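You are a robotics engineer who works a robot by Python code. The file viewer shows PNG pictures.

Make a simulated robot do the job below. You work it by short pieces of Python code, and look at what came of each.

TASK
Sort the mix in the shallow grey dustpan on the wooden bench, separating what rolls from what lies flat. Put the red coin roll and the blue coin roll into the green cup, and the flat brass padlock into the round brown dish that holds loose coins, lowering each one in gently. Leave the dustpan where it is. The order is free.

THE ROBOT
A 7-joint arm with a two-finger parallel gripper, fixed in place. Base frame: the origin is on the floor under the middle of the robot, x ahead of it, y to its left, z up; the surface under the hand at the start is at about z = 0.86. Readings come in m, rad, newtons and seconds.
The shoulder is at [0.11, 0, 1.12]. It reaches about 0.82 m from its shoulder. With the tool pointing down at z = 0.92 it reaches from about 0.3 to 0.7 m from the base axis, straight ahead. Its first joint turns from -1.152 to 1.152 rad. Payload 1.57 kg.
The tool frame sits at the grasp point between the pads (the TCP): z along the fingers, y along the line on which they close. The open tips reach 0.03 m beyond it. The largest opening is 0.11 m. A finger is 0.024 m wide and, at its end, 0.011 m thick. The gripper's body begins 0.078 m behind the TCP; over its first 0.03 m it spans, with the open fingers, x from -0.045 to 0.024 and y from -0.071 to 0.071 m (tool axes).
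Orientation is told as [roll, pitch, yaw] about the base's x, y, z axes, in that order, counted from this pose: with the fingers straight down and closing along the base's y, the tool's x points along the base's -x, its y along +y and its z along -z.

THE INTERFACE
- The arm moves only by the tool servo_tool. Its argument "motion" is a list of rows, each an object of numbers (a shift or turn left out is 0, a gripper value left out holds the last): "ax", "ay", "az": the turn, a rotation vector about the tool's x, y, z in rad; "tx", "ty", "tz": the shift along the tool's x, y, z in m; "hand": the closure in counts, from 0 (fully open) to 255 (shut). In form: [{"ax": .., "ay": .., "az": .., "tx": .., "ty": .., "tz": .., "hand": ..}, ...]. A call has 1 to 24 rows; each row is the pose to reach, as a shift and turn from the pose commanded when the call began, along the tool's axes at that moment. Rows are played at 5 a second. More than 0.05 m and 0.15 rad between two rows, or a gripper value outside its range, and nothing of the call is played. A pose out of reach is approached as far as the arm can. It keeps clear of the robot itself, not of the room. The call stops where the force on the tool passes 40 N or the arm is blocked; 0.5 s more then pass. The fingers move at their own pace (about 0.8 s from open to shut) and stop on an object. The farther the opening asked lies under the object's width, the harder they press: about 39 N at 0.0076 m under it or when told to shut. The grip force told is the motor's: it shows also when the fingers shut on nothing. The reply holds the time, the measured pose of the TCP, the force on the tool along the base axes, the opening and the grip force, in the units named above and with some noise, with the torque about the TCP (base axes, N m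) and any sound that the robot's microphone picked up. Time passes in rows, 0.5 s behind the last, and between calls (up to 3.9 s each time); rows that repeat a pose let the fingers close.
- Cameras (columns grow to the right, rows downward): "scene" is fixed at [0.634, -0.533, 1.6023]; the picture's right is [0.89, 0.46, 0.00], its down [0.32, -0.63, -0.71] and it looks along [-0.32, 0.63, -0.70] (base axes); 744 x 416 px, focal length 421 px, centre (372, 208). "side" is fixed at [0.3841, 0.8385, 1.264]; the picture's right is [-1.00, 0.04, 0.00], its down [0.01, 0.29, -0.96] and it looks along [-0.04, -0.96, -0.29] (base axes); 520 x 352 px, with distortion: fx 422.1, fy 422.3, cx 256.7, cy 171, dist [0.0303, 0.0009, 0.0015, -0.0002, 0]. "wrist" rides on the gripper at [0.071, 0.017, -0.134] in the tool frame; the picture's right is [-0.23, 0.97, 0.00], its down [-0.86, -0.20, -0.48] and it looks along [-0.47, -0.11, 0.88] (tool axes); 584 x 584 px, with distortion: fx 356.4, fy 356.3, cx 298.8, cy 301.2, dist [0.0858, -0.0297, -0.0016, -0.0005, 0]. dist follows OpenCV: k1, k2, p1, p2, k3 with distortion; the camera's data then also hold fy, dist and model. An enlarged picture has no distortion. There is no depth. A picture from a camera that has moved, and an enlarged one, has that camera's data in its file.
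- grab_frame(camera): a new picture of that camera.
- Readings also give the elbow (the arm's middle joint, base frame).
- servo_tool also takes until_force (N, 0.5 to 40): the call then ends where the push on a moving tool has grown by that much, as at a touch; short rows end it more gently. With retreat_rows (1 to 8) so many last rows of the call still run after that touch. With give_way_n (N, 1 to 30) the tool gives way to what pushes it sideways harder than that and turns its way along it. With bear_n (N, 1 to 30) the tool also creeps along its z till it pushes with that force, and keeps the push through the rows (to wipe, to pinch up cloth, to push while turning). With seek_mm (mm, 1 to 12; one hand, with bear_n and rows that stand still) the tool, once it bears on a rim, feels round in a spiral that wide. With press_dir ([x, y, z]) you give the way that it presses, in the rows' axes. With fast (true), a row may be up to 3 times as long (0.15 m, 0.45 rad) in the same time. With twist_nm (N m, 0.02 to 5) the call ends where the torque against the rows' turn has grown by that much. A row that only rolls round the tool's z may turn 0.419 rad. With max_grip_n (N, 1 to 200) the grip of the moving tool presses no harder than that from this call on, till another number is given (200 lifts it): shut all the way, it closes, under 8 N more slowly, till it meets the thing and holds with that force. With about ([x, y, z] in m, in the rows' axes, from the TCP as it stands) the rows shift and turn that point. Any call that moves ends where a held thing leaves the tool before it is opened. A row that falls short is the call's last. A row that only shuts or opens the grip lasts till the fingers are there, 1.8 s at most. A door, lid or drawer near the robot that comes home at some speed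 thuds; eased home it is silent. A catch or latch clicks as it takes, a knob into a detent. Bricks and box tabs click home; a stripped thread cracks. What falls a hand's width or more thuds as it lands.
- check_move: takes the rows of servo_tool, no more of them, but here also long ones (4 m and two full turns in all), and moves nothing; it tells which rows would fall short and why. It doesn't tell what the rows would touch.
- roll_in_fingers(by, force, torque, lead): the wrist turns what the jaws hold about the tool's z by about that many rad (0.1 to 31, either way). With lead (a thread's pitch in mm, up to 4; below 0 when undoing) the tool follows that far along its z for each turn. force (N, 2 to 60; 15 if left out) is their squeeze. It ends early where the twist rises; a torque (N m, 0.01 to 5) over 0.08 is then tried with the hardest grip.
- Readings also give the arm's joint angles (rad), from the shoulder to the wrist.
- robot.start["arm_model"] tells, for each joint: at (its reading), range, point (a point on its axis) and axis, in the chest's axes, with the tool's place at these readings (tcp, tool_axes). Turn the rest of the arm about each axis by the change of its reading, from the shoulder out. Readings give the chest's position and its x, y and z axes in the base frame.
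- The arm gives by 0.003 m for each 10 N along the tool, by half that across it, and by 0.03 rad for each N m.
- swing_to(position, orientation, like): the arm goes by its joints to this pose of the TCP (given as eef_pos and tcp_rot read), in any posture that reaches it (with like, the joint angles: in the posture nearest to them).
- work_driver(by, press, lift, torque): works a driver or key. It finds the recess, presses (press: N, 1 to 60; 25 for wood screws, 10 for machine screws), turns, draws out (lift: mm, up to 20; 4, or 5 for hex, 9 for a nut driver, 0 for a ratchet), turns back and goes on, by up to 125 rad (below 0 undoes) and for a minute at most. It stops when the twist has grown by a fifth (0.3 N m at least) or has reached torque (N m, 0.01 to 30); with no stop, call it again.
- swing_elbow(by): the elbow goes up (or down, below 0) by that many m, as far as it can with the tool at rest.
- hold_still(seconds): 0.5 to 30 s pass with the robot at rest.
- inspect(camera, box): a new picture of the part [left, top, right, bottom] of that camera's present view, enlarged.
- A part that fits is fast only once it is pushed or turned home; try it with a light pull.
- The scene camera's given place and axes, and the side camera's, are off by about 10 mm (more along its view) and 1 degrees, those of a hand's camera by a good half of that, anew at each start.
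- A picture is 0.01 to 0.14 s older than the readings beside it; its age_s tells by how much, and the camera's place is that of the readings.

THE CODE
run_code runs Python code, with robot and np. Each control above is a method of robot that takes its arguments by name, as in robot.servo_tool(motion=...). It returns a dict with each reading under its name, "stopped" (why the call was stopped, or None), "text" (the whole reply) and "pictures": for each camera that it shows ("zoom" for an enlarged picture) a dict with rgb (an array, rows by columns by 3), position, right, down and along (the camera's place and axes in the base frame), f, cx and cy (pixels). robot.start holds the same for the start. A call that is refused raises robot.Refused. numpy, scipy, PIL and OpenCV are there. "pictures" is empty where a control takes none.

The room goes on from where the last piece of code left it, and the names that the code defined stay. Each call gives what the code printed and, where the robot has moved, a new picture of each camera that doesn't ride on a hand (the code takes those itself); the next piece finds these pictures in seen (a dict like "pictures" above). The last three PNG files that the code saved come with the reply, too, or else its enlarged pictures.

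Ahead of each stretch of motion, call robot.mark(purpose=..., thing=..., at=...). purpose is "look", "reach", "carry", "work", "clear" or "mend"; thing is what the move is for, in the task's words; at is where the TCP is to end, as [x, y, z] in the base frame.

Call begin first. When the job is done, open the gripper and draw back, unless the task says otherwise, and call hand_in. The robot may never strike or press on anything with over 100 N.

Request:
begin()

```text
The code runs in /workdir/runs/start0.
clock: 0.0
eef_pos: [0.3395, -0.0927, 1.223]
tcp_rot: [0.001, 0.0, 0.0]
ft_force: [0.2, -0.1, -1.1]
ft_torque: [-0.06, -0.01, -0.02]
gripper_width: 0.1102
grasp_force: 0.0
joint angles: [0.126, -0.089, -0.063, 1.758, -0.005, 1.471, -0.187]
elbow: [0.105, 0.0011, 1.4585]
chest position: [0.1098, 0.0003, 1.1193]
chest axes: [[1.0, 0.0, 0.0], [0.0, 1.0, 0.0], [0.0, 0.0, 1.0]]
at 0 s; pictures: scene, side
```

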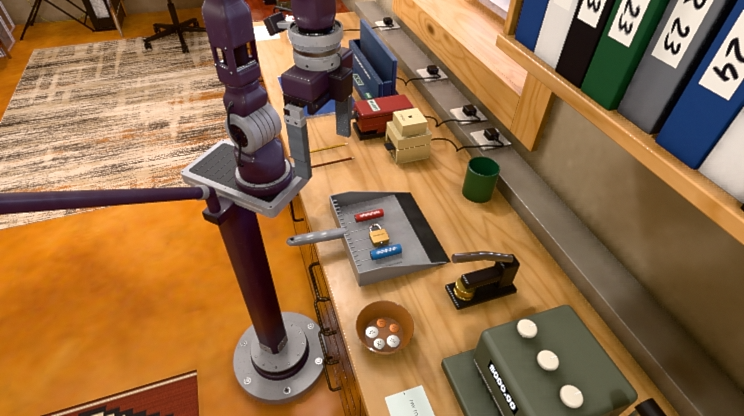

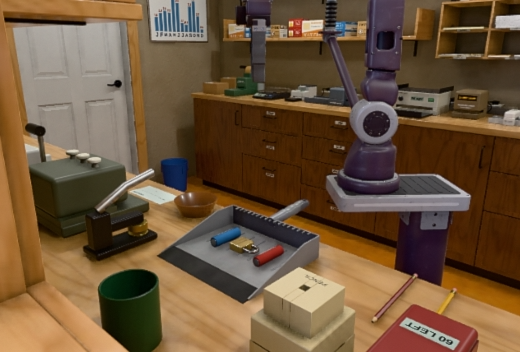

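```python
from PIL import Image
print(robot.start.keys())
print(robot.start['arm_model'])
for k,v in robot.start['pictures'].items(): print(k,{a:b for a,b in v.items() if a!='rgb'})
def save(p,name,s=1):
    im=Image.fromarray(p['rgb'])
    if s!=1: im=im.resize((im.width*s,im.height*s),Image.LANCZOS)
    im.save(name)
z1=robot.inspect(camera='scene',box=[320,180,460,300])['pictures']['zoom']; save(z1,'z1.png')
z2=robot.inspect(camera='side',box=[150,180,330,310])['pictures']['zoom']; save(z2,'z2.png')
r=robot.grab_frame(camera='wrist'); w0=r['pictures']['wrist']; save(w0,'w0.png')
for v in (z1,z2,w0): print(v['rgb'].shape,{a:b for a,b in v.items() if a!='rgb'})
print(r['text'])
```

```text
dict_keys(['stopped', 'text', 'clock', 'eef_pos', 'tcp_rot', 'ft_force', 'ft_torque', 'gripper_width', 'grasp_force', 'joint angles', 'elbow', 'chest position', 'chest axes', 'pictures', 'arm_model'])
{'at': [0.12479, -0.08831, -0.06283, 1.75772, -0.00559, 1.47201, -0.18675], 'range': [[-1.11701, 1.11701], [-1.46608, 2.05949], [-2.56563, 2.56563], [0.03491, 2.56563], [-2.86234, 2.86234], [-2.00713, 2.00713], [-3.00197, 3.00197]], 'point': [[0.0, 0.0, -0.114], [0.0, 0.0, 0.0], [-0.0088, 0.0011, 0.1005], [-0.0031, -0.0013, 0.3375], [0.0757, -0.0164, 0.3566], [0.2291, -0.0926, 0.3402], [0.2291, -0.0926, 0.2762]], 'axis': [[0.0, 0.0, -1.0], [0.1245, 0.9922, 0.0], [-0.0875, 0.011, 0.9961], [0.1863, 0.9825, 0.0055], [0.9778, -0.1849, -0.0987], [0.1858, 0.9826, 0.0], [0.0, 0.0, -1.0]], 'slides': [False, False, False, False, False, False, False], 'tcp': [0.2291, -0.0926, 0.1032], 'tool_axes': [[-1.0, 0.0001, 0.0], [0.0001, 1.0, 0.0], [0.0, 0.0, -1.0]]}
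scene {'position': array([ 0.634 , -0.533 ,  1.6023]), 'right': array([0.8901, 0.4558, 0.    ]), 'down': array([ 0.3209, -0.6268, -0.7101]), 'along': array([-0.3236,  0.632 , -0.7041]), 'f': 420.9, 'cx': 372.0, 'cy': 208.0, 'age_s': 0.063}
wrist {'position': array([ 0.2665, -0.0756,  1.3574]), 'right': array([ 0.2276,  0.9737, -0.    ]), 'down': array([ 0.8543, -0.1996,  0.4799]), 'along': array([ 0.4673, -0.1092, -0.8773]), 'f': 356.4, 'cx': 298.8, 'cy': 301.2, 'fy': 356.3, 'dist': array([ 0.0858, -0.0297, -0.0016, -0.0005,  0.    ]), 'model': 'radial', 'age_s': 0.022}
side {'position': array([0.3841, 0.8385, 1.264 ]), 'right': array([-0.999 ,  0.0443,  0.    ]), 'down': array([ 0.0128,  0.2882, -0.9575]), 'along': array([-0.0425, -0.9566, -0.2884]), 'f': 422.1, 'cx': 256.7, 'cy': 171.0, 'fy': 422.3, 'dist': array([ 0.0303,  0.0009,  0.0015, -0.0002,  0.    ]), 'model': 'radial', 'age_s': 0.068}
(416, 744, 3) {'position': array([ 0.634 , -0.533 ,  1.6023]), 'right': array([0.8901, 0.4558, 0.    ]), 'down': array([ 0.3209, -0.6268, -0.7101]), 'along': array([-0.3236,  0.632 , -0.7041]), 'f': 1459.1, 'cx': 309.6, 'cy': 97.1, 'age_s': 0.063}
(353, 520, 3) {'position': array([0.3841, 0.8385, 1.264 ]), 'right': array([-0.999 ,  0.0443,  0.    ]), 'down': array([ 0.0128,  0.2882, -0.9575]), 'along': array([-0.0425, -0.9566, -0.2884]), 'f': 1152.0, 'cx': 305.3, 'cy': -24.5, 'age_s': 0.068}
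(584, 584, 3) {'position': array([ 0.2665, -0.0756,  1.3574]), 'right': array([ 0.2276,  0.9737, -0.    ]), 'down': array([ 0.8543, -0.1996,  0.4799]), 'along': array([ 0.4673, -0.1092, -0.8773]), 'f': 356.4, 'cx': 298.8, 'cy': 301.2, 'fy': 356.3, 'dist': array([ 0.0858, -0.0297, -0.0016, -0.0005,  0.    ]), 'model': 'radial', 'age_s': 0.022}
taken
at 0 s; pictures: z1.png, z2.png, w0.png
```

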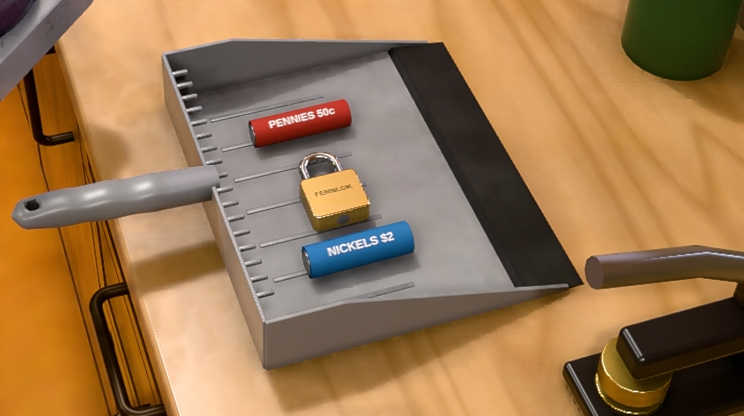

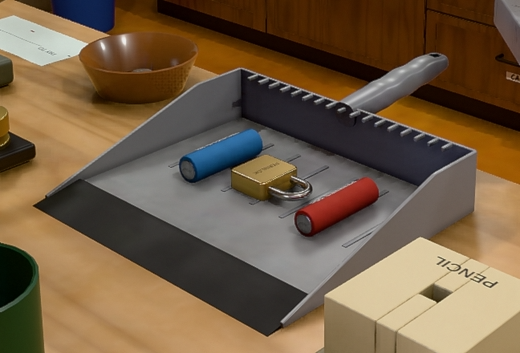

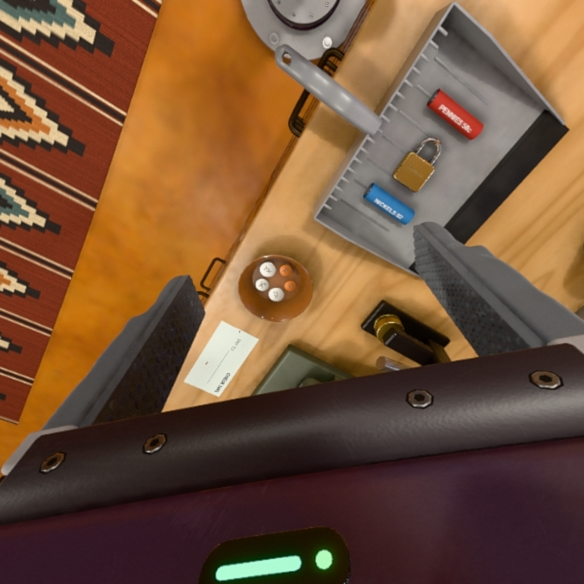

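```python
zw1=robot.inspect(camera='wrist',box=[340,75,500,235])['pictures']['zoom']; save(zw1,'zw1.png',2)
zw2=robot.inspect(camera='wrist',box=[225,240,325,340])['pictures']['zoom']; save(zw2,'zw2.png')
zs1=robot.inspect(camera='scene',box=[316,198,440,268])['pictures']['zoom']; save(zs1,'zs1.png',2)
for v in (zw1,zw2,zs1): print(v['rgb'].shape,{a:b for a,b in v.items() if a!='rgb'})
```

```text
(584, 584, 3) {'position': array([ 0.2665, -0.0756,  1.3574]), 'right': array([ 0.2276,  0.9737, -0.    ]), 'down': array([ 0.8543, -0.1996,  0.4799]), 'along': array([ 0.4673, -0.1092, -0.8773]), 'f': 1332.2, 'cx': -149.6, 'cy': 821.9, 'age_s': 0.022}
(584, 584, 3) {'position': array([ 0.2665, -0.0756,  1.3574]), 'right': array([ 0.2276,  0.9737, -0.    ]), 'down': array([ 0.8543, -0.1996,  0.4799]), 'along': array([ 0.4673, -0.1092, -0.8773]), 'f': 2086.5, 'cx': 430.4, 'cy': 357.1, 'age_s': 0.022}
(416, 744, 3) {'position': array([ 0.634 , -0.533 ,  1.6023]), 'right': array([0.8901, 0.4558, 0.    ]), 'down': array([ 0.3209, -0.6268, -0.7101]), 'along': array([-0.3236,  0.632 , -0.7041]), 'f': 2501.2, 'cx': 336.3, 'cy': 59.4, 'age_s': 0.063}
at 0 s; pictures: zw1.png, zw2.png, zs1.png
```

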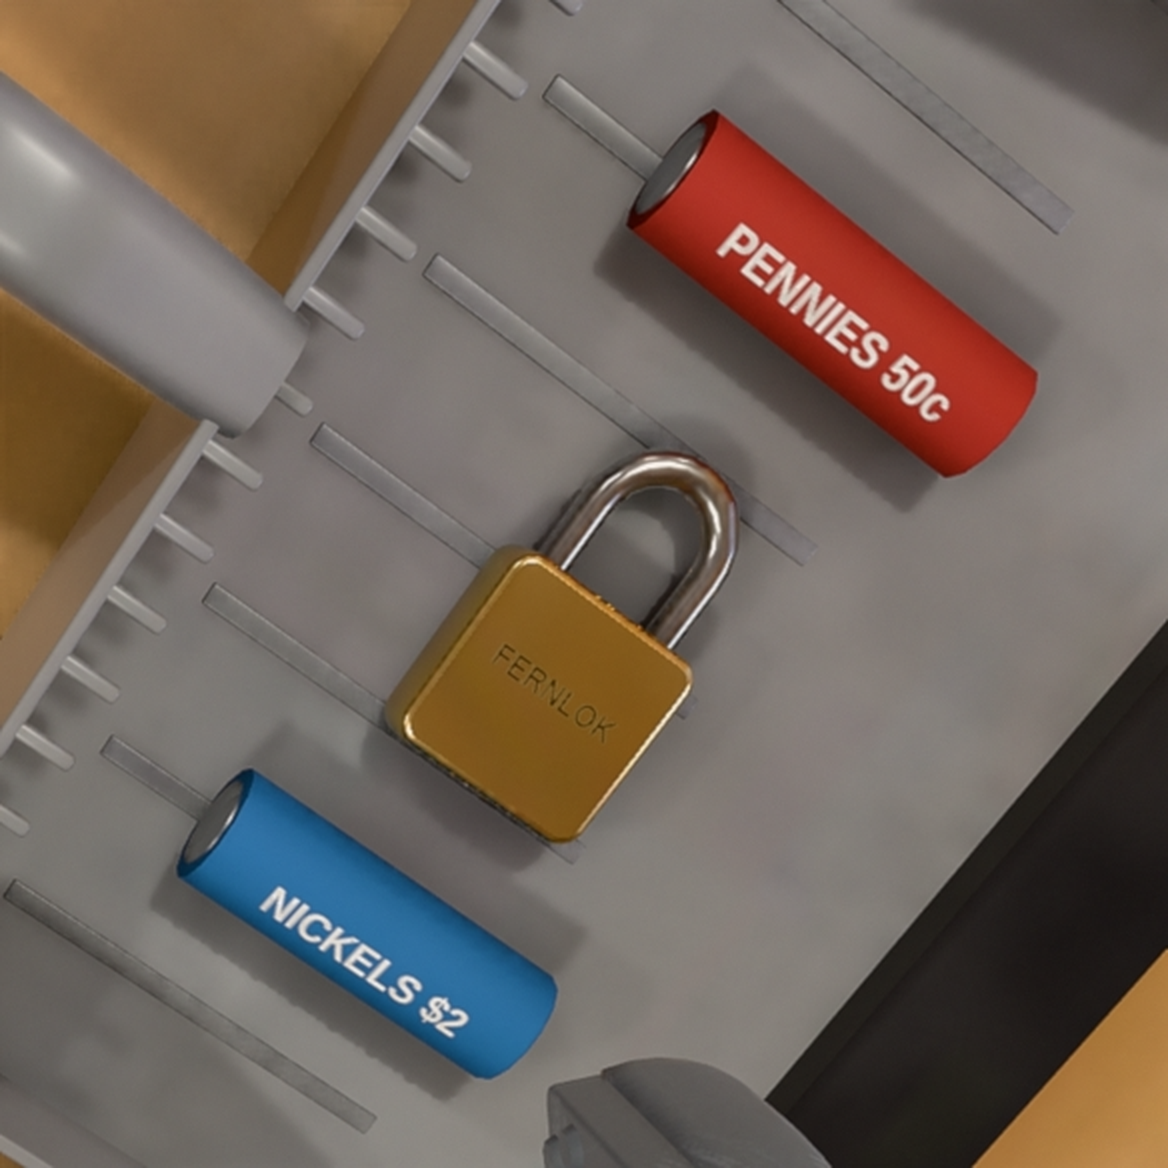

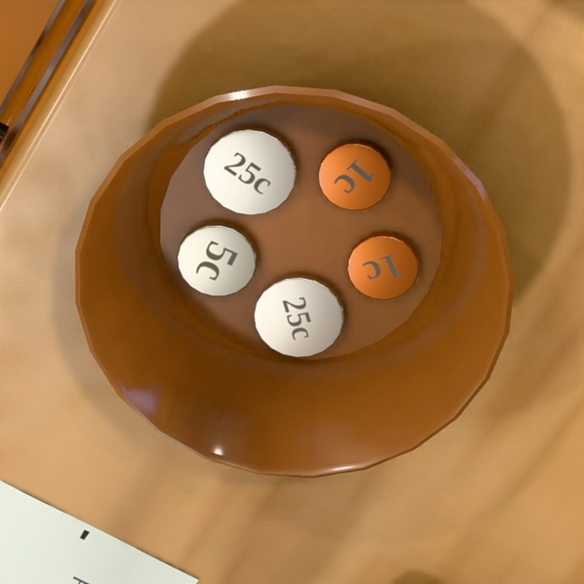

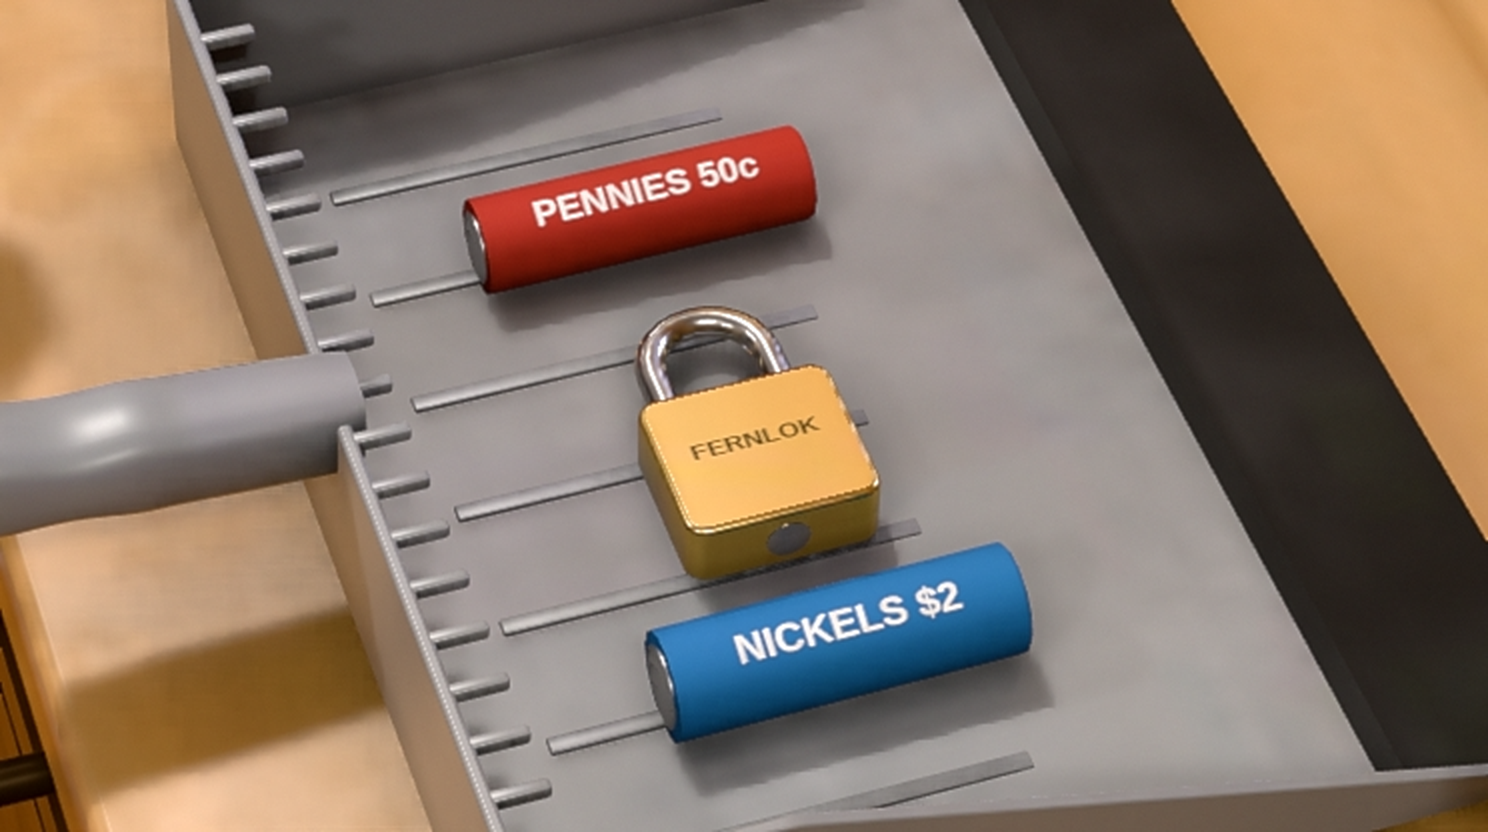

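```python
zs2=robot.inspect(camera='scene',box=[420,145,544,215])['pictures']['zoom']; save(zs2,'zs2.png')
zs3=robot.inspect(camera='scene',box=[322,292,446,362])['pictures']['zoom']; save(zs3,'zs3.png')
zd2=robot.inspect(camera='side',box=[60,255,200,350])['pictures']['zoom']; save(zd2,'zd2.png')
for v in (zs2,zs3,zd2): print(v['rgb'].shape,{a:b for a,b in v.items() if a!='rgb'})
```

```text
(416, 744, 3) {'position': array([ 0.634 , -0.533 ,  1.6023]), 'right': array([0.8901, 0.4558, 0.    ]), 'down': array([ 0.3209, -0.6268, -0.7101]), 'along': array([-0.3236,  0.632 , -0.7041]), 'f': 2501.2, 'cx': -281.7, 'cy': 374.4, 'age_s': 0.063}
(416, 744, 3) {'position': array([ 0.634 , -0.533 ,  1.6023]), 'right': array([0.8901, 0.4558, 0.    ]), 'down': array([ 0.3209, -0.6268, -0.7101]), 'along': array([-0.3236,  0.632 , -0.7041]), 'f': 2501.2, 'cx': 300.7, 'cy': -499.2, 'age_s': 0.063}
(353, 520, 3) {'position': array([0.3841, 0.8385, 1.264 ]), 'right': array([-0.999 ,  0.0443,  0.    ]), 'down': array([ 0.0128,  0.2882, -0.9575]), 'along': array([-0.0425, -0.9566, -0.2884]), 'f': 1579.4, 'cx': 730.0, 'cy': -311.1, 'age_s': 0.068}
at 0 s; pictures: zs2.png, zs3.png, zd2.png
```

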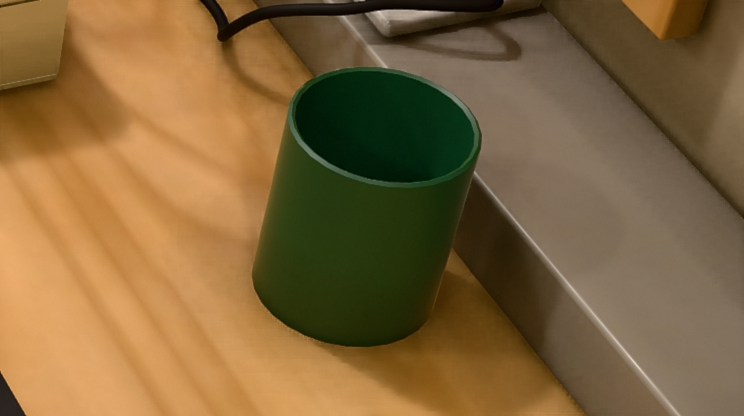

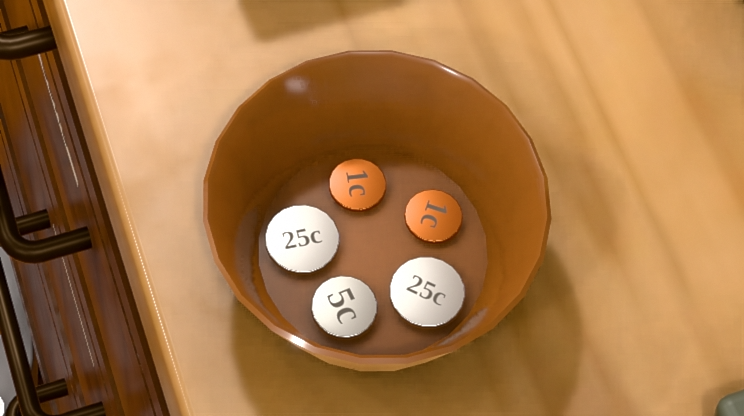

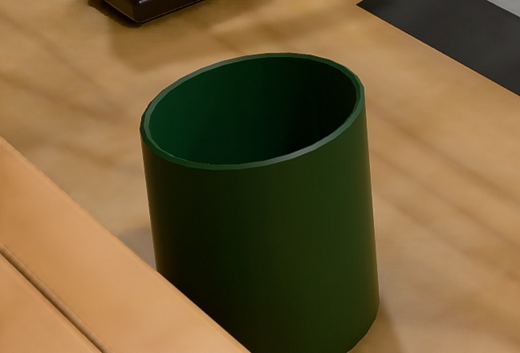

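```python
zw3=robot.inspect(camera='wrist',box=[270,0,584,314])['pictures']['zoom']; save(zw3,'zw3.png',2)
zd3=robot.inspect(camera='side',box=[204,214,292,274])['pictures']['zoom']; save(zd3,'zd3.png',2)
save(z2,'z2.png',2)
for v in (zw3,zd3): print(v['rgb'].shape,{a:b for a,b in v.items() if a!='rgb'})
```

```text
(584, 584, 3) {'position': array([ 0.2665, -0.0756,  1.3574]), 'right': array([ 0.2276,  0.9737, -0.    ]), 'down': array([ 0.8543, -0.1996,  0.4799]), 'along': array([ 0.4673, -0.1092, -0.8773]), 'f': 686.4, 'cx': 55.3, 'cy': 556.5, 'age_s': 0.022}
(353, 520, 3) {'position': array([0.3841, 0.8385, 1.264 ]), 'right': array([-0.999 ,  0.0443,  0.    ]), 'down': array([ 0.0128,  0.2882, -0.9575]), 'along': array([-0.0425, -0.9566, -0.2884]), 'f': 2493.8, 'cx': 311.3, 'cy': -253.4, 'age_s': 0.068}
at 0 s; pictures: zw3.png, zd3.png, z2.png
```

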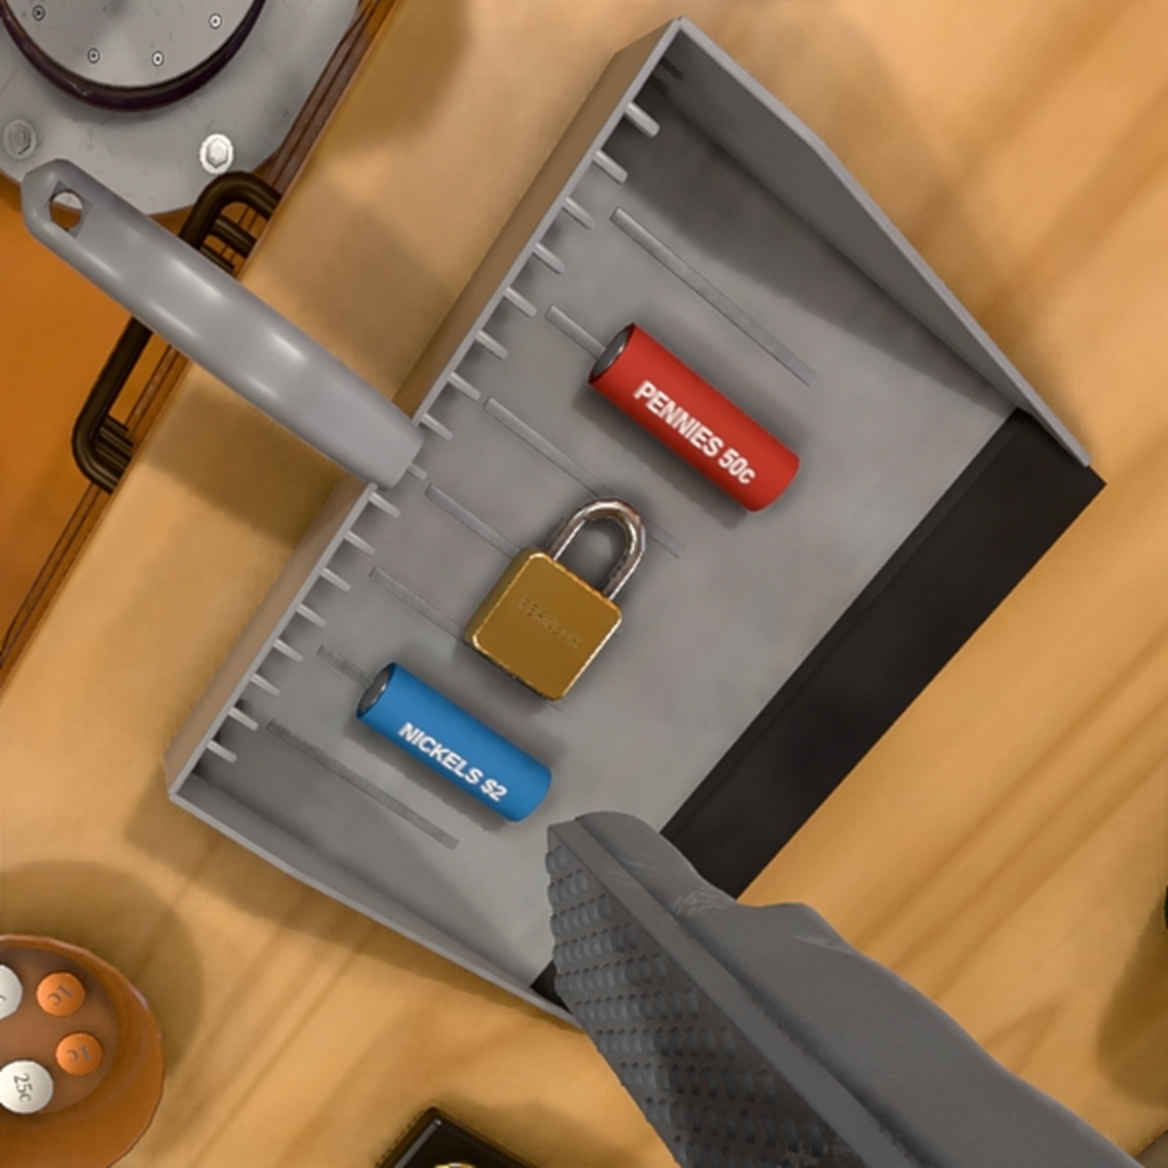

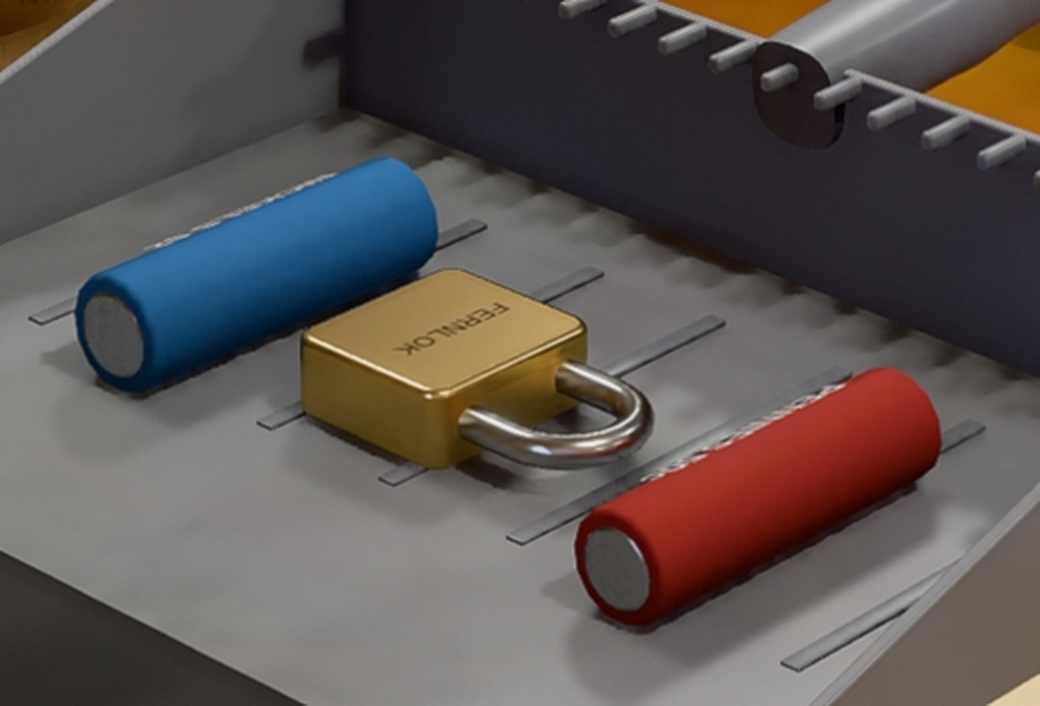

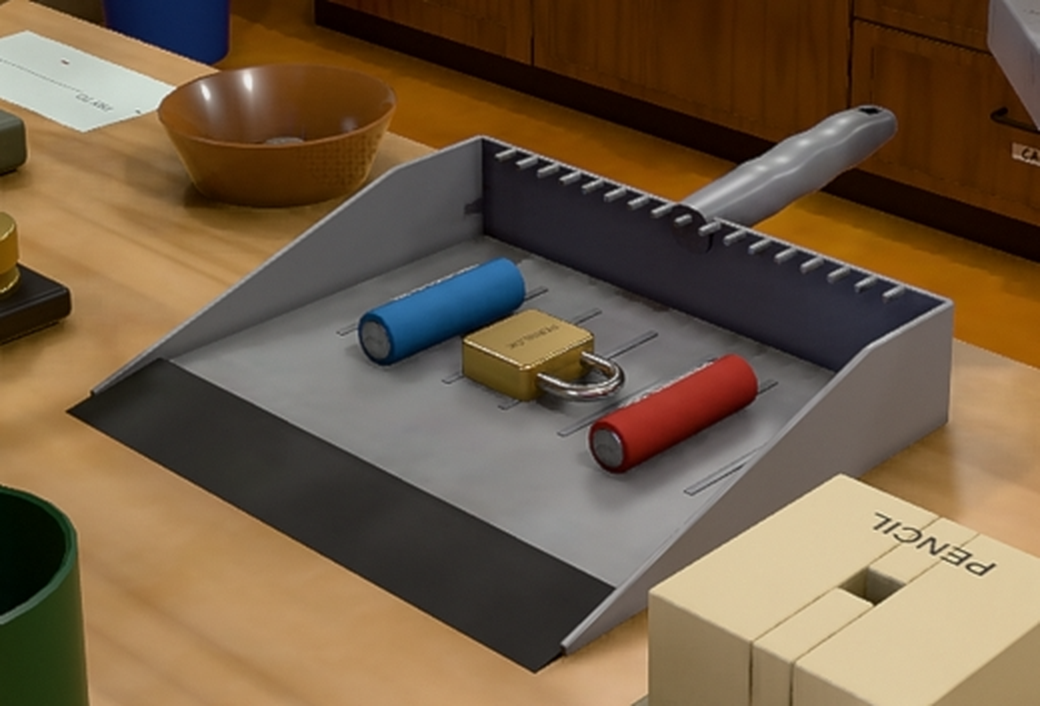

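```python
from scipy.spatial.transform import Rotation as Rot
from scipy.optimize import least_squares
import cv2
R0=np.diag([-1.,1,-1])
def toolR(rpy): return Rot.from_euler('xyz',rpy).as_matrix()@R0
def camR(p):
    M=np.array([p['right'],p['down'],p['along']]).T
    U,_,V=np.linalg.svd(M); return U@V
CI={'scene':0,'side':1,'wrist':2}
def pose(p,cam,C):
    c=C[CI[cam]]; R=camR(p)
    return p['position']+R@c[:3], R@Rot.from_rotvec(c[3:]).as_matrix()
def proj(X,p,cam,C):
    t,R=pose(p,cam,C); q=(np.atleast_2d(X)-t)@R
    if 'dist' in p:
        K=np.array([[p['f'],0,p['cx']],[0,p['fy'],p['cy']],[0,0,1]])
        return cv2.projectPoints(q,np.zeros(3),np.zeros(3),K,np.array(p['dist']))[0].reshape(-1,2).squeeze()
    return np.stack([p['f']*q[:,0]/q[:,2]+p['cx'],p['f']*q[:,1]/q[:,2]+p['cy']],1).squeeze()
def ray(uv,p,cam,C):
    t,R=pose(p,cam,C)
    if 'dist' in p:
        K=np.array([[p['f'],0,p['cx']],[0,p['fy'],p['cy']],[0,0,1]])
        x=cv2.undistortPoints(np.array(uv,float).reshape(1,1,2),K,np.array(p['dist'])).ravel()
    else: x=[(uv[0]-p['cx'])/p['f'],(uv[1]-p['cy'])/p['f']]
    d=R@np.array([x[0],x[1],1]); return t,d/np.linalg.norm(d)
def onz(uv,p,cam,z):
    t,d=ray(uv,p,cam,C); return t+d*(z-t[2])/d[2]
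def tri(rs):
    A=sum(np.eye(3)-np.outer(d,d) for t,d in rs); b=sum((np.eye(3)-np.outer(d,d))@t for t,d in rs)
    return np.linalg.solve(A,b)
obs=[]
def add(p,cam,s,d,sig=1.0):
    for k,uv in d.items(): obs.append((k,p,cam,np.array(uv,float)/s,sig))
add(zw1,'wrist',2,dict(r2=(550,87),r3=(430,266),r4=(316,434),r5=(209,593),r6=(107,745),f1=(1067,222),f3=(810,557),f5=(578,854),f7=(372,1125),f4=(692,711),redA=(672,169),blueA=(214,823)))
add(zs1,'scene',2,dict(r2=(373,300),r3=(414,405),r4=(458,514),r5=(502,629),r6=(549,747),f1=(720,115),f3=(816,311),f5=(918,526),f7=(1031,759),f4=(866,416),redA=(475,246),blueA=(661,686)))
add(zd3,'side',2,dict(f7=(33,321),f5=(262,426),f4=(385,483),f3=(512,541),f1=(789,667),r6=(480,223),r5=(598,271),r4=(718,319),r3=(842,370),r2=(978,424)))
add(zw2,'wrist',1,dict(c1=(249,171),c2=(354,176),c3=(382,267),c4=(298,317),c5=(216,260)))
add(zs3,'scene',1,dict(c1=(302,238),c2=(357,184),c3=(433,215),c4=(427,291),c5=(344,306)))
add(z1,'scene',1,dict(tp=(162,54),tm=(265,322),lp=(441,43),lm=(583,285),bm=(265,369),hole=(32,205)))
add(z2,'side',2,dict(tm=(481,136),tp=(952,299),lm=(66,411),lp=(536,672),bp=(947,421),hole=(871,111)))
add(zw3,'wrist',2,dict(tp=(681,16),tm=(169,796),lp=(1106,485),bp=(618,52),hole=(66,207)))
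def BA():
    names=sorted(set(o[0] for o in obs)); C0=np.zeros((3,6))
    names=[n for n in names if sum(o[0]==n for o in obs)>1]
    X0=np.array([tri([ray(o[3],o[1],o[2],C0) for o in obs if o[0]==n]) for n in names])
    sg=np.array([[.007,.007,.012,.012,.012,.012]]*2+[[.004,.004,.006,.007,.007,.007]])
    def res(x):
        C=x[:18].reshape(3,6); X=dict(zip(names,x[18:].reshape(-1,3)))
        r=[(C/sg).ravel()]
        for k,p,cam,uv,s in obs:
            if k in X: r.append((proj(X[k],p,cam,C)-uv)/s)
        zs=np.array([X[k][2] for k in names if k[0] in 'rf' and len(k)==2]); r.append((zs-zs.mean())/.001)
        r.append([(X['tp'][2]-X['tm'][2])/.001,(X['lp'][2]-X['lm'][2])/.001,(X['bp'][2]-X['bm'][2])/.001,(X['bp'][2]-X['lp'][2])/.002])
        r+= [f(X,C) for f in extra]
        return np.concatenate(r)
    s=least_squares(res,np.r_[C0.ravel(),X0.ravel()],loss='soft_l1',f_scale=2,x_scale=0.01)
    return s.x[:18].reshape(3,6),dict(zip(names,s.x[18:].reshape(-1,3))),s
extra=[]
C,X,s=BA()
np.set_printoptions(precision=4,suppress=True,linewidth=150)
print(C); print(np.abs(s.fun).max(), s.cost)
for k in X: print(k,X[k])
```

```text
Traceback (most recent call last):
  File "code5", line 60, in <module>
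    C,X,s=BA()
          ~~^^
  File "code5", line 57, in BA
    s=least_squares(res,np.r_[C0.ravel(),X0.ravel()],loss='soft_l1',f_scale=2,x_scale=0.01)
  File "code5", line 54, in res
    r.append([(X['tp'][2]-X['tm'][2])/.001,(X['lp'][2]-X['lm'][2])/.001,(X['bp'][2]-X['bm'][2])/.001,(X['bp'][2]-X['lp'][2])/.002])
                                                                                    ~^^^^^^
KeyError: 'bm'
at 0 s; pictures: none, as the robot has not moved
```

```python
def BA():
    names=sorted(set(o[0] for o in obs)); C0=np.zeros((3,6))
    names=[n for n in names if sum(o[0]==n for o in obs)>1]
    X0=np.array([tri([ray(o[3],o[1],o[2],C0) for o in obs if o[0]==n]) for n in names])
    sg=np.array([[.007,.007,.012,.012,.012,.012]]*2+[[.004,.004,.006,.007,.007,.007]])
    def res(x):
        C=x[:18].reshape(3,6); X=dict(zip(names,x[18:].reshape(-1,3)))
        r=[(C/sg).ravel()]
        for k,p,cam,uv,s in obs:
            if k in X: r.append((proj(X[k],p,cam,C)-uv)/s)
        zs=np.array([X[k][2] for k in names if k[0] in 'rf' and len(k)==2]); r.append((zs-zs.mean())/.001)
        r.append([(X['tp'][2]-X['tm'][2])/.001,(X['lp'][2]-X['lm'][2])/.001,(X['bp'][2]-X['lp'][2])/.002])
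        r+= [f(X,C) for f in extra]
        return np.concatenate(r)
    s=least_squares(res,np.r_[C0.ravel(),X0.ravel()],loss='soft_l1',f_scale=2,x_scale=0.01)
    return s.x[:18].reshape(3,6),dict(zip(names,s.x[18:].reshape(-1,3))),s
C,X,s=BA()
np.set_printoptions(precision=4,suppress=True,linewidth=150)
print(C); print(np.abs(s.fun).max(), s.cost)
for k in X: print(k,X[k])
```

```text
[[ 0.0013  0.0032 -0.0038  0.0016  0.0187 -0.0008]
 [ 0.0023 -0.0001  0.0051  0.0063  0.0008 -0.0029]
 [ 0.0012 -0.     -0.0015 -0.0044  0.     -0.0011]]
1.5580098682563819 6.616014467563041
blueA [ 0.3845 -0.0092  0.877 ]
bp [0.2248 0.0856 0.8631]
c1 [ 0.4665 -0.1688  0.8684]
c2 [ 0.474  -0.1431  0.8681]
c3 [ 0.5008 -0.1422  0.8683]
c4 [ 0.5101 -0.1674  0.8685]
c5 [ 0.4888 -0.184   0.8687]
f1 [0.3236 0.1404 0.867 ]
f3 [0.3659 0.0982 0.8671]
f4 [0.3868 0.0771 0.8671]
f5 [0.4077 0.0557 0.8671]
f7 [0.4498 0.0137 0.8672]
hole [ 0.2298 -0.0783  0.9221]
lm [0.5456 0.0651 0.8629]
lp [0.3763 0.2357 0.8629]
r2 [0.2851 0.06   0.8673]
r3 [0.3064 0.0388 0.8674]
r4 [0.3272 0.0177 0.8674]
r5 [ 0.348  -0.0034  0.8672]
r6 [ 0.3691 -0.0246  0.8674]
redA [0.3005 0.0753 0.8764]
tm [ 0.3948 -0.0846  0.911 ]
tp [0.225  0.086  0.9113]
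at 0 s; pictures: none, as the robot has not moved
```

```python
def T(*a): 
    rs=[ray(np.array(uv)/s,p,cam,C) for p,cam,s,uv in a]; x=tri(rs)
    return x,[round(float(np.linalg.norm(np.cross(x-t,d))),4) for t,d in rs]
redB=onz(np.array((615,570))/2,zd3,'side',X['redA'][2]); blueB=onz(np.array((113,335))/2,zd3,'side',X['blueA'][2])
print('red',X['redA'],redB,np.linalg.norm(redB-X['redA']))
print('blue',X['blueA'],blueB,np.linalg.norm(blueB-X['blueA']))
# silhouette fit of cylinders
def mask(p,col):
    h=cv2.cvtColor(p['rgb'],cv2.COLOR_RGB2HSV).astype(int)
    if col=='red': m=((h[...,0]<7)|(h[...,0]>172))&(h[...,1]>130)&(h[...,2]>30)
    if col=='blue': m=(h[...,0]>95)&(h[...,0]<112)&(h[...,1]>120)&(h[...,2]>25)
    if col=='green': m=(h[...,0]>30)&(h[...,0]<90)&(h[...,1]>60)
    cs,_=cv2.findContours(m.astype(np.uint8),cv2.RETR_EXTERNAL,cv2.CHAIN_APPROX_NONE)
    return max(cs,key=cv2.contourArea).reshape(-1,2).astype(float)
dirs=np.stack([np.cos(np.linspace(0,2*np.pi,72,endpoint=False)),np.sin(np.linspace(0,2*np.pi,72,endpoint=False))],1)
th=np.linspace(0,2*np.pi,60,endpoint=False)
def cylpts(x):
    c=x[:3]; u=np.array([np.cos(x[3]),np.sin(x[3]),0]); v=np.array([-u[1],u[0],0])
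    ring=x[5]*(np.outer(np.cos(th),v)+np.outer(np.sin(th),[0,0,1]))
    return np.r_[c+u*x[4]/2+ring,c-u*x[4]/2+ring]
def fitcyl(col,x0,views):
    sup=[(mask(p,col)@dirs.T).max(0)+.5 for p,cam in views]
    f=lambda x: np.concatenate([(proj(cylpts(x),p,cam,C)@dirs.T).max(0)-s for (p,cam),s in zip(views,sup)])
    s=least_squares(f,x0,loss='soft_l1',x_scale=.01); return s.x,np.std(s.fun)
V=[(zw1,'wrist'),(zs1,'scene'),(zd3,'side')]
red,e=fitcyl('red',np.r_[(X['redA']+redB)/2,.785,.07,.01],V); print(red,e,np.degrees(red[3]))
blue,e=fitcyl('blue',np.r_[(X['blueA']+blueB)/2,.785,.07,.01],V); print(blue,e,np.degrees(blue[3]))
# padlock top corners
for a,b,c in [((528,556),(646,410),(588,322)),((692,672),(826,367),(436,396)),((568,843),(878,486),(303,334)),((404,728),(694,531),(454,267))]:
    print('lock',T((zw1,'wrist',2,a),(zs1,'scene',2,b),(zd3,'side',2,c)))
print('shackle',onz(np.array((708,461))/2,zw1,'wrist',.875))
# cup rim
def fitcirc(views,x0):
    def f(x):
        r=[]
        for p,cam,s,pts in views:
            for uv in pts: r.append(np.linalg.norm(onz(np.array(uv)/s,p,cam,x[2])[:2]-x[:2])-x[3])
        return np.array(r)*1000
    s=least_squares(f,x0); return s.x,np.std(s.fun)
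print('cup rim',fitcirc([(zs2,'scene',1,[(288,112),(360,67),(481,140),(402,187),(315,79),(440,88),(325,166),(460,173)]),(zd2,'side',1,[(140,127),(280,53),(364,94),(222,169),(195,71),(320,147),(340,64),(165,158)])],[.5,.35,.95,.04]))
for z in (.862,):
    P=np.array([onz(uv,zs2,'scene',z) for uv in [(253,280),(270,311),(310,337),(360,346),(400,340),(425,322)]]+[onz(uv,zd2,'side',z) for uv in [(379,310),(368,332),(350,349)]])
    s=least_squares(lambda x:np.linalg.norm(P[:,:2]-x[:2],axis=1)-x[2],[.5,.35,.04]); print('cup base',s.x,s.fun)
print('dish rim',fitcirc([(zs3,'scene',1,[(203,200),(370,50),(551,215),(385,371),(245,100),(500,100),(250,312),(510,315)]),(zw2,'wrist',1,[(76,280),(290,85),(513,290),(300,477),(140,140),(450,150),(130,400),(460,412)]),(z2,'side',2,[(157,110),(280,63),(397,98),(275,146)])],[.49,-.16,.9,.05]))
P=np.array([onz(uv,zs3,'scene',.8665) for uv in [(259,250),(487,255),(290,180),(450,178)]]+[onz(uv,zw2,'wrist',.8665) for uv in [(160,220),(442,230),(400,320),(340,355),(300,108)]])
s=least_squares(lambda x:np.linalg.norm(P[:,:2]-x[:2],axis=1)-x[2],[.5,-.15,.04]); print('dish floor',s.x,s.fun)
save(robot.grab_frame(camera='scene')['pictures']['scene'],'s.png',2)
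save(robot.grab_frame(camera='side')['pictures']['side'],'d.png',2)
```

```text
red [0.3005 0.0753 0.8764] [0.3502 0.1255 0.8764] 0.07064993670247487
blue [ 0.3845 -0.0092  0.877 ] [0.4339 0.0398 0.877 ] 0.06957235951265357
[0.3252 0.0999 0.8761 0.7848 0.0688 0.0097] 0.6064821063785942 44.9666761990575
[0.4091 0.0153 0.8771 0.7829 0.0687 0.0107] 0.5382612051180525 44.8582133239738
lock (array([0.3522, 0.0473, 0.8813]), [0.0001, 0.0008, 0.0007])
lock (array([0.3781, 0.0735, 0.8808]), [0.001, 0.001, 0.0003])
lock (array([0.401 , 0.0501, 0.8815]), [0.0001, 0.0003, 0.0003])
lock (array([0.3748, 0.0241, 0.8814]), [0.0003, 0.0002, 0.0003])
shackle [0.3452 0.0793 0.875 ]
cup rim (array([0.5324, 0.3145, 0.9515, 0.0393]), np.float64(0.41614233191721883))
cup base [0.5325 0.3152 0.0395] [-0.0002 -0.0003  0.     -0.0002  0.0003  0.      0.0008  0.0003 -0.0007]
dish rim (array([ 0.4884, -0.1614,  0.8986,  0.0544]), np.float64(0.8717737384786179))
dish floor [ 0.4883 -0.1612  0.0365] [ 0.0001  0.0002 -0.      0.0001  0.0002  0.0006 -0.0008  0.0001 -0.0004]
at 0 s; pictures: s.png, d.png
```

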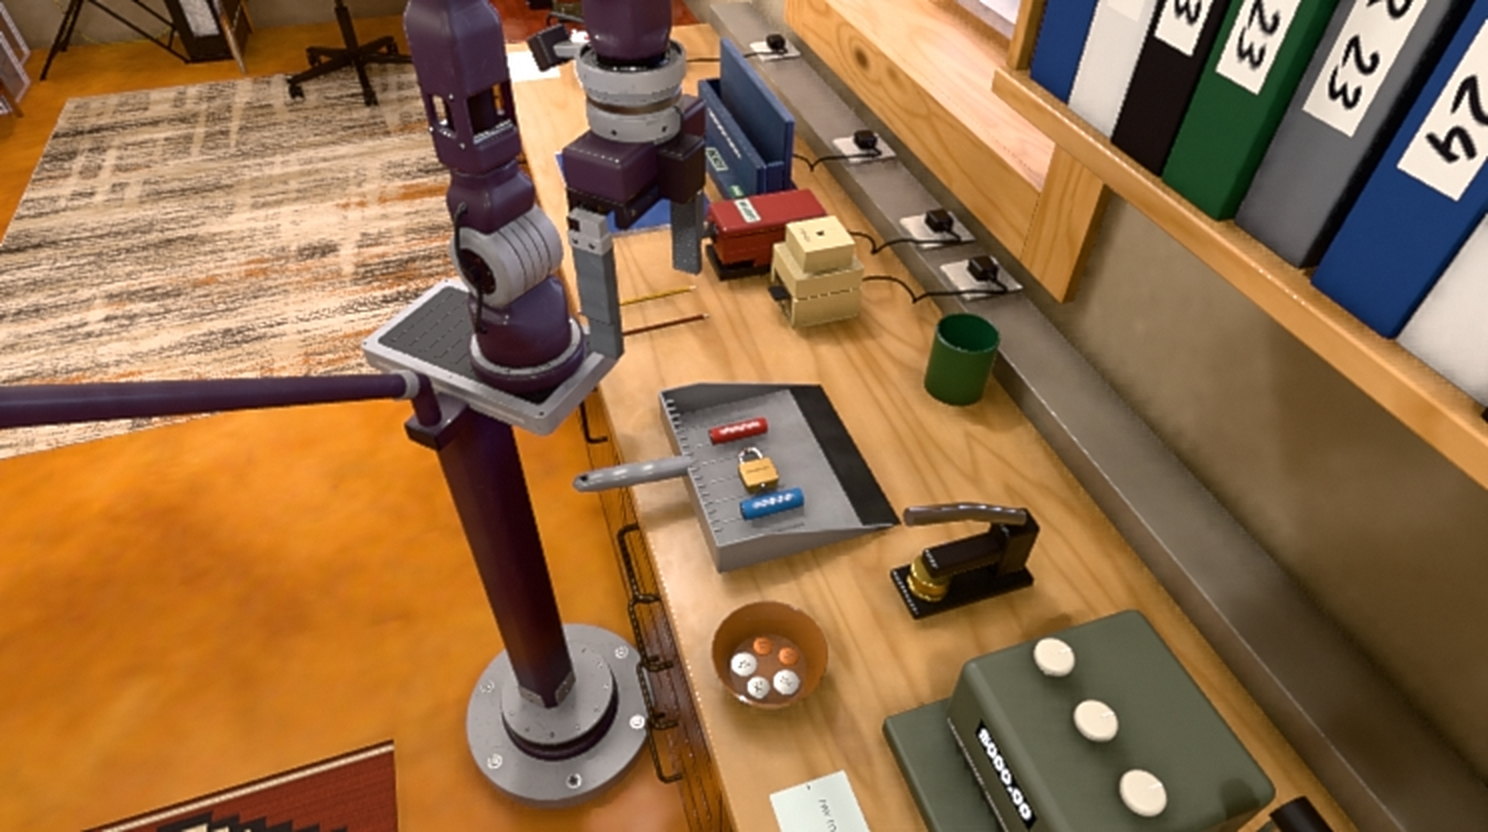

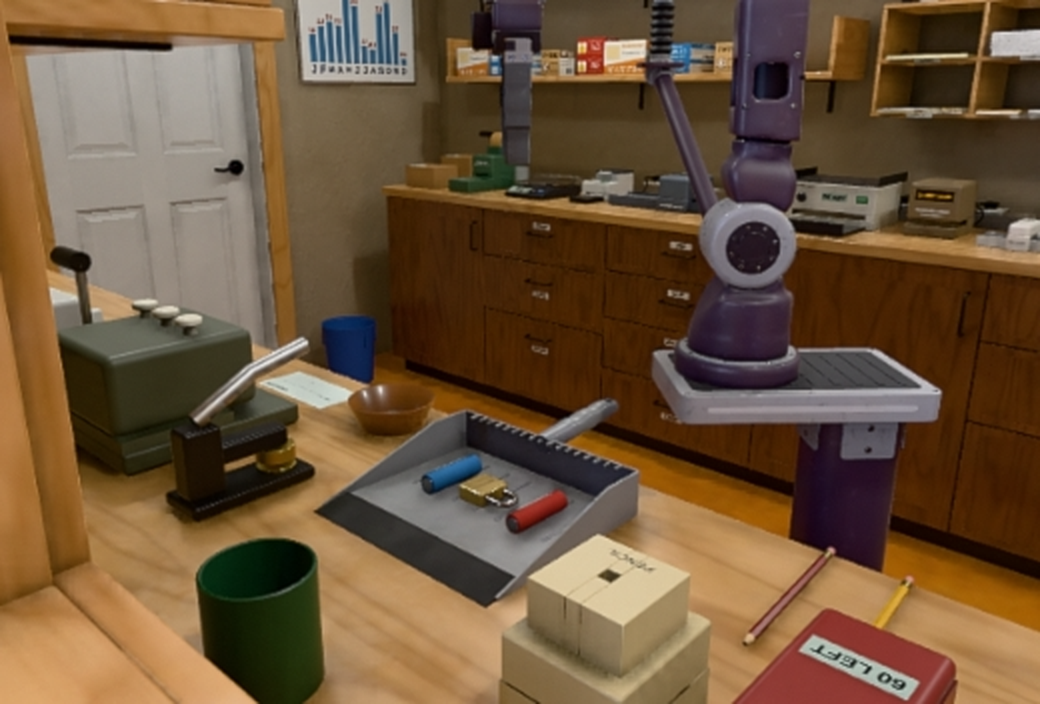

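```python
zf1=robot.inspect(camera='scene',box=[230,75,410,185])['pictures']['zoom']; save(zf1,'zf1.png',2)
zf2=robot.inspect(camera='side',box=[190,0,330,95])['pictures']['zoom']; save(zf2,'zf2.png',2)
zf3=robot.inspect(camera='wrist',box=[400,200,584,384])['pictures']['zoom']; save(zf3,'zf3.png',2)
for v in (zf1,zf2,zf3): print(v['rgb'].shape,{a:b for a,b in v.items() if a in('f','cx','cy')})
S0=robot.start['pictures']['scene']; D0=robot.start['pictures']['side']
print('shelf',T((S0,'scene',2,(997,70)),(D0,'side',2,(283,8))),T((S0,'scene',2,(992,92)),(D0,'side',2,(284,39))))
print('press handle',T((S0,'scene',2,(908,517)),(D0,'side',2,(303,346))),T((S0,'scene',2,(1022,517)),(D0,'side',2,(197,420))))
print('sharpener',T((S0,'scene',2,(821,233)),(D0,'side',2,(610,576))))
```

```text
(416, 744, 3) {'f': 1591.7, 'cx': 568.7, 'cy': 503.0}
(353, 520, 3) {'f': 1569.4, 'cx': 247.7, 'cy': 634.3}
(584, 584, 3) {'f': 1144.1, 'cx': -308.9, 'cy': 320.4}
shelf (array([0.5178, 0.1812, 1.3197]), [0.0012, 0.0012]) (array([0.5171, 0.1875, 1.2986]), [0.0008, 0.0008])
press handle (array([ 0.5659, -0.0386,  1.0035]), [0.0005, 0.0005]) (array([0.657 , 0.0501, 0.9564]), [0.0028, 0.0028])
sharpener (array([0.3032, 0.3882, 0.9843]), [0.0003, 0.0003])
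at 0 s; pictures: zf1.png, zf2.png, zf3.png
```

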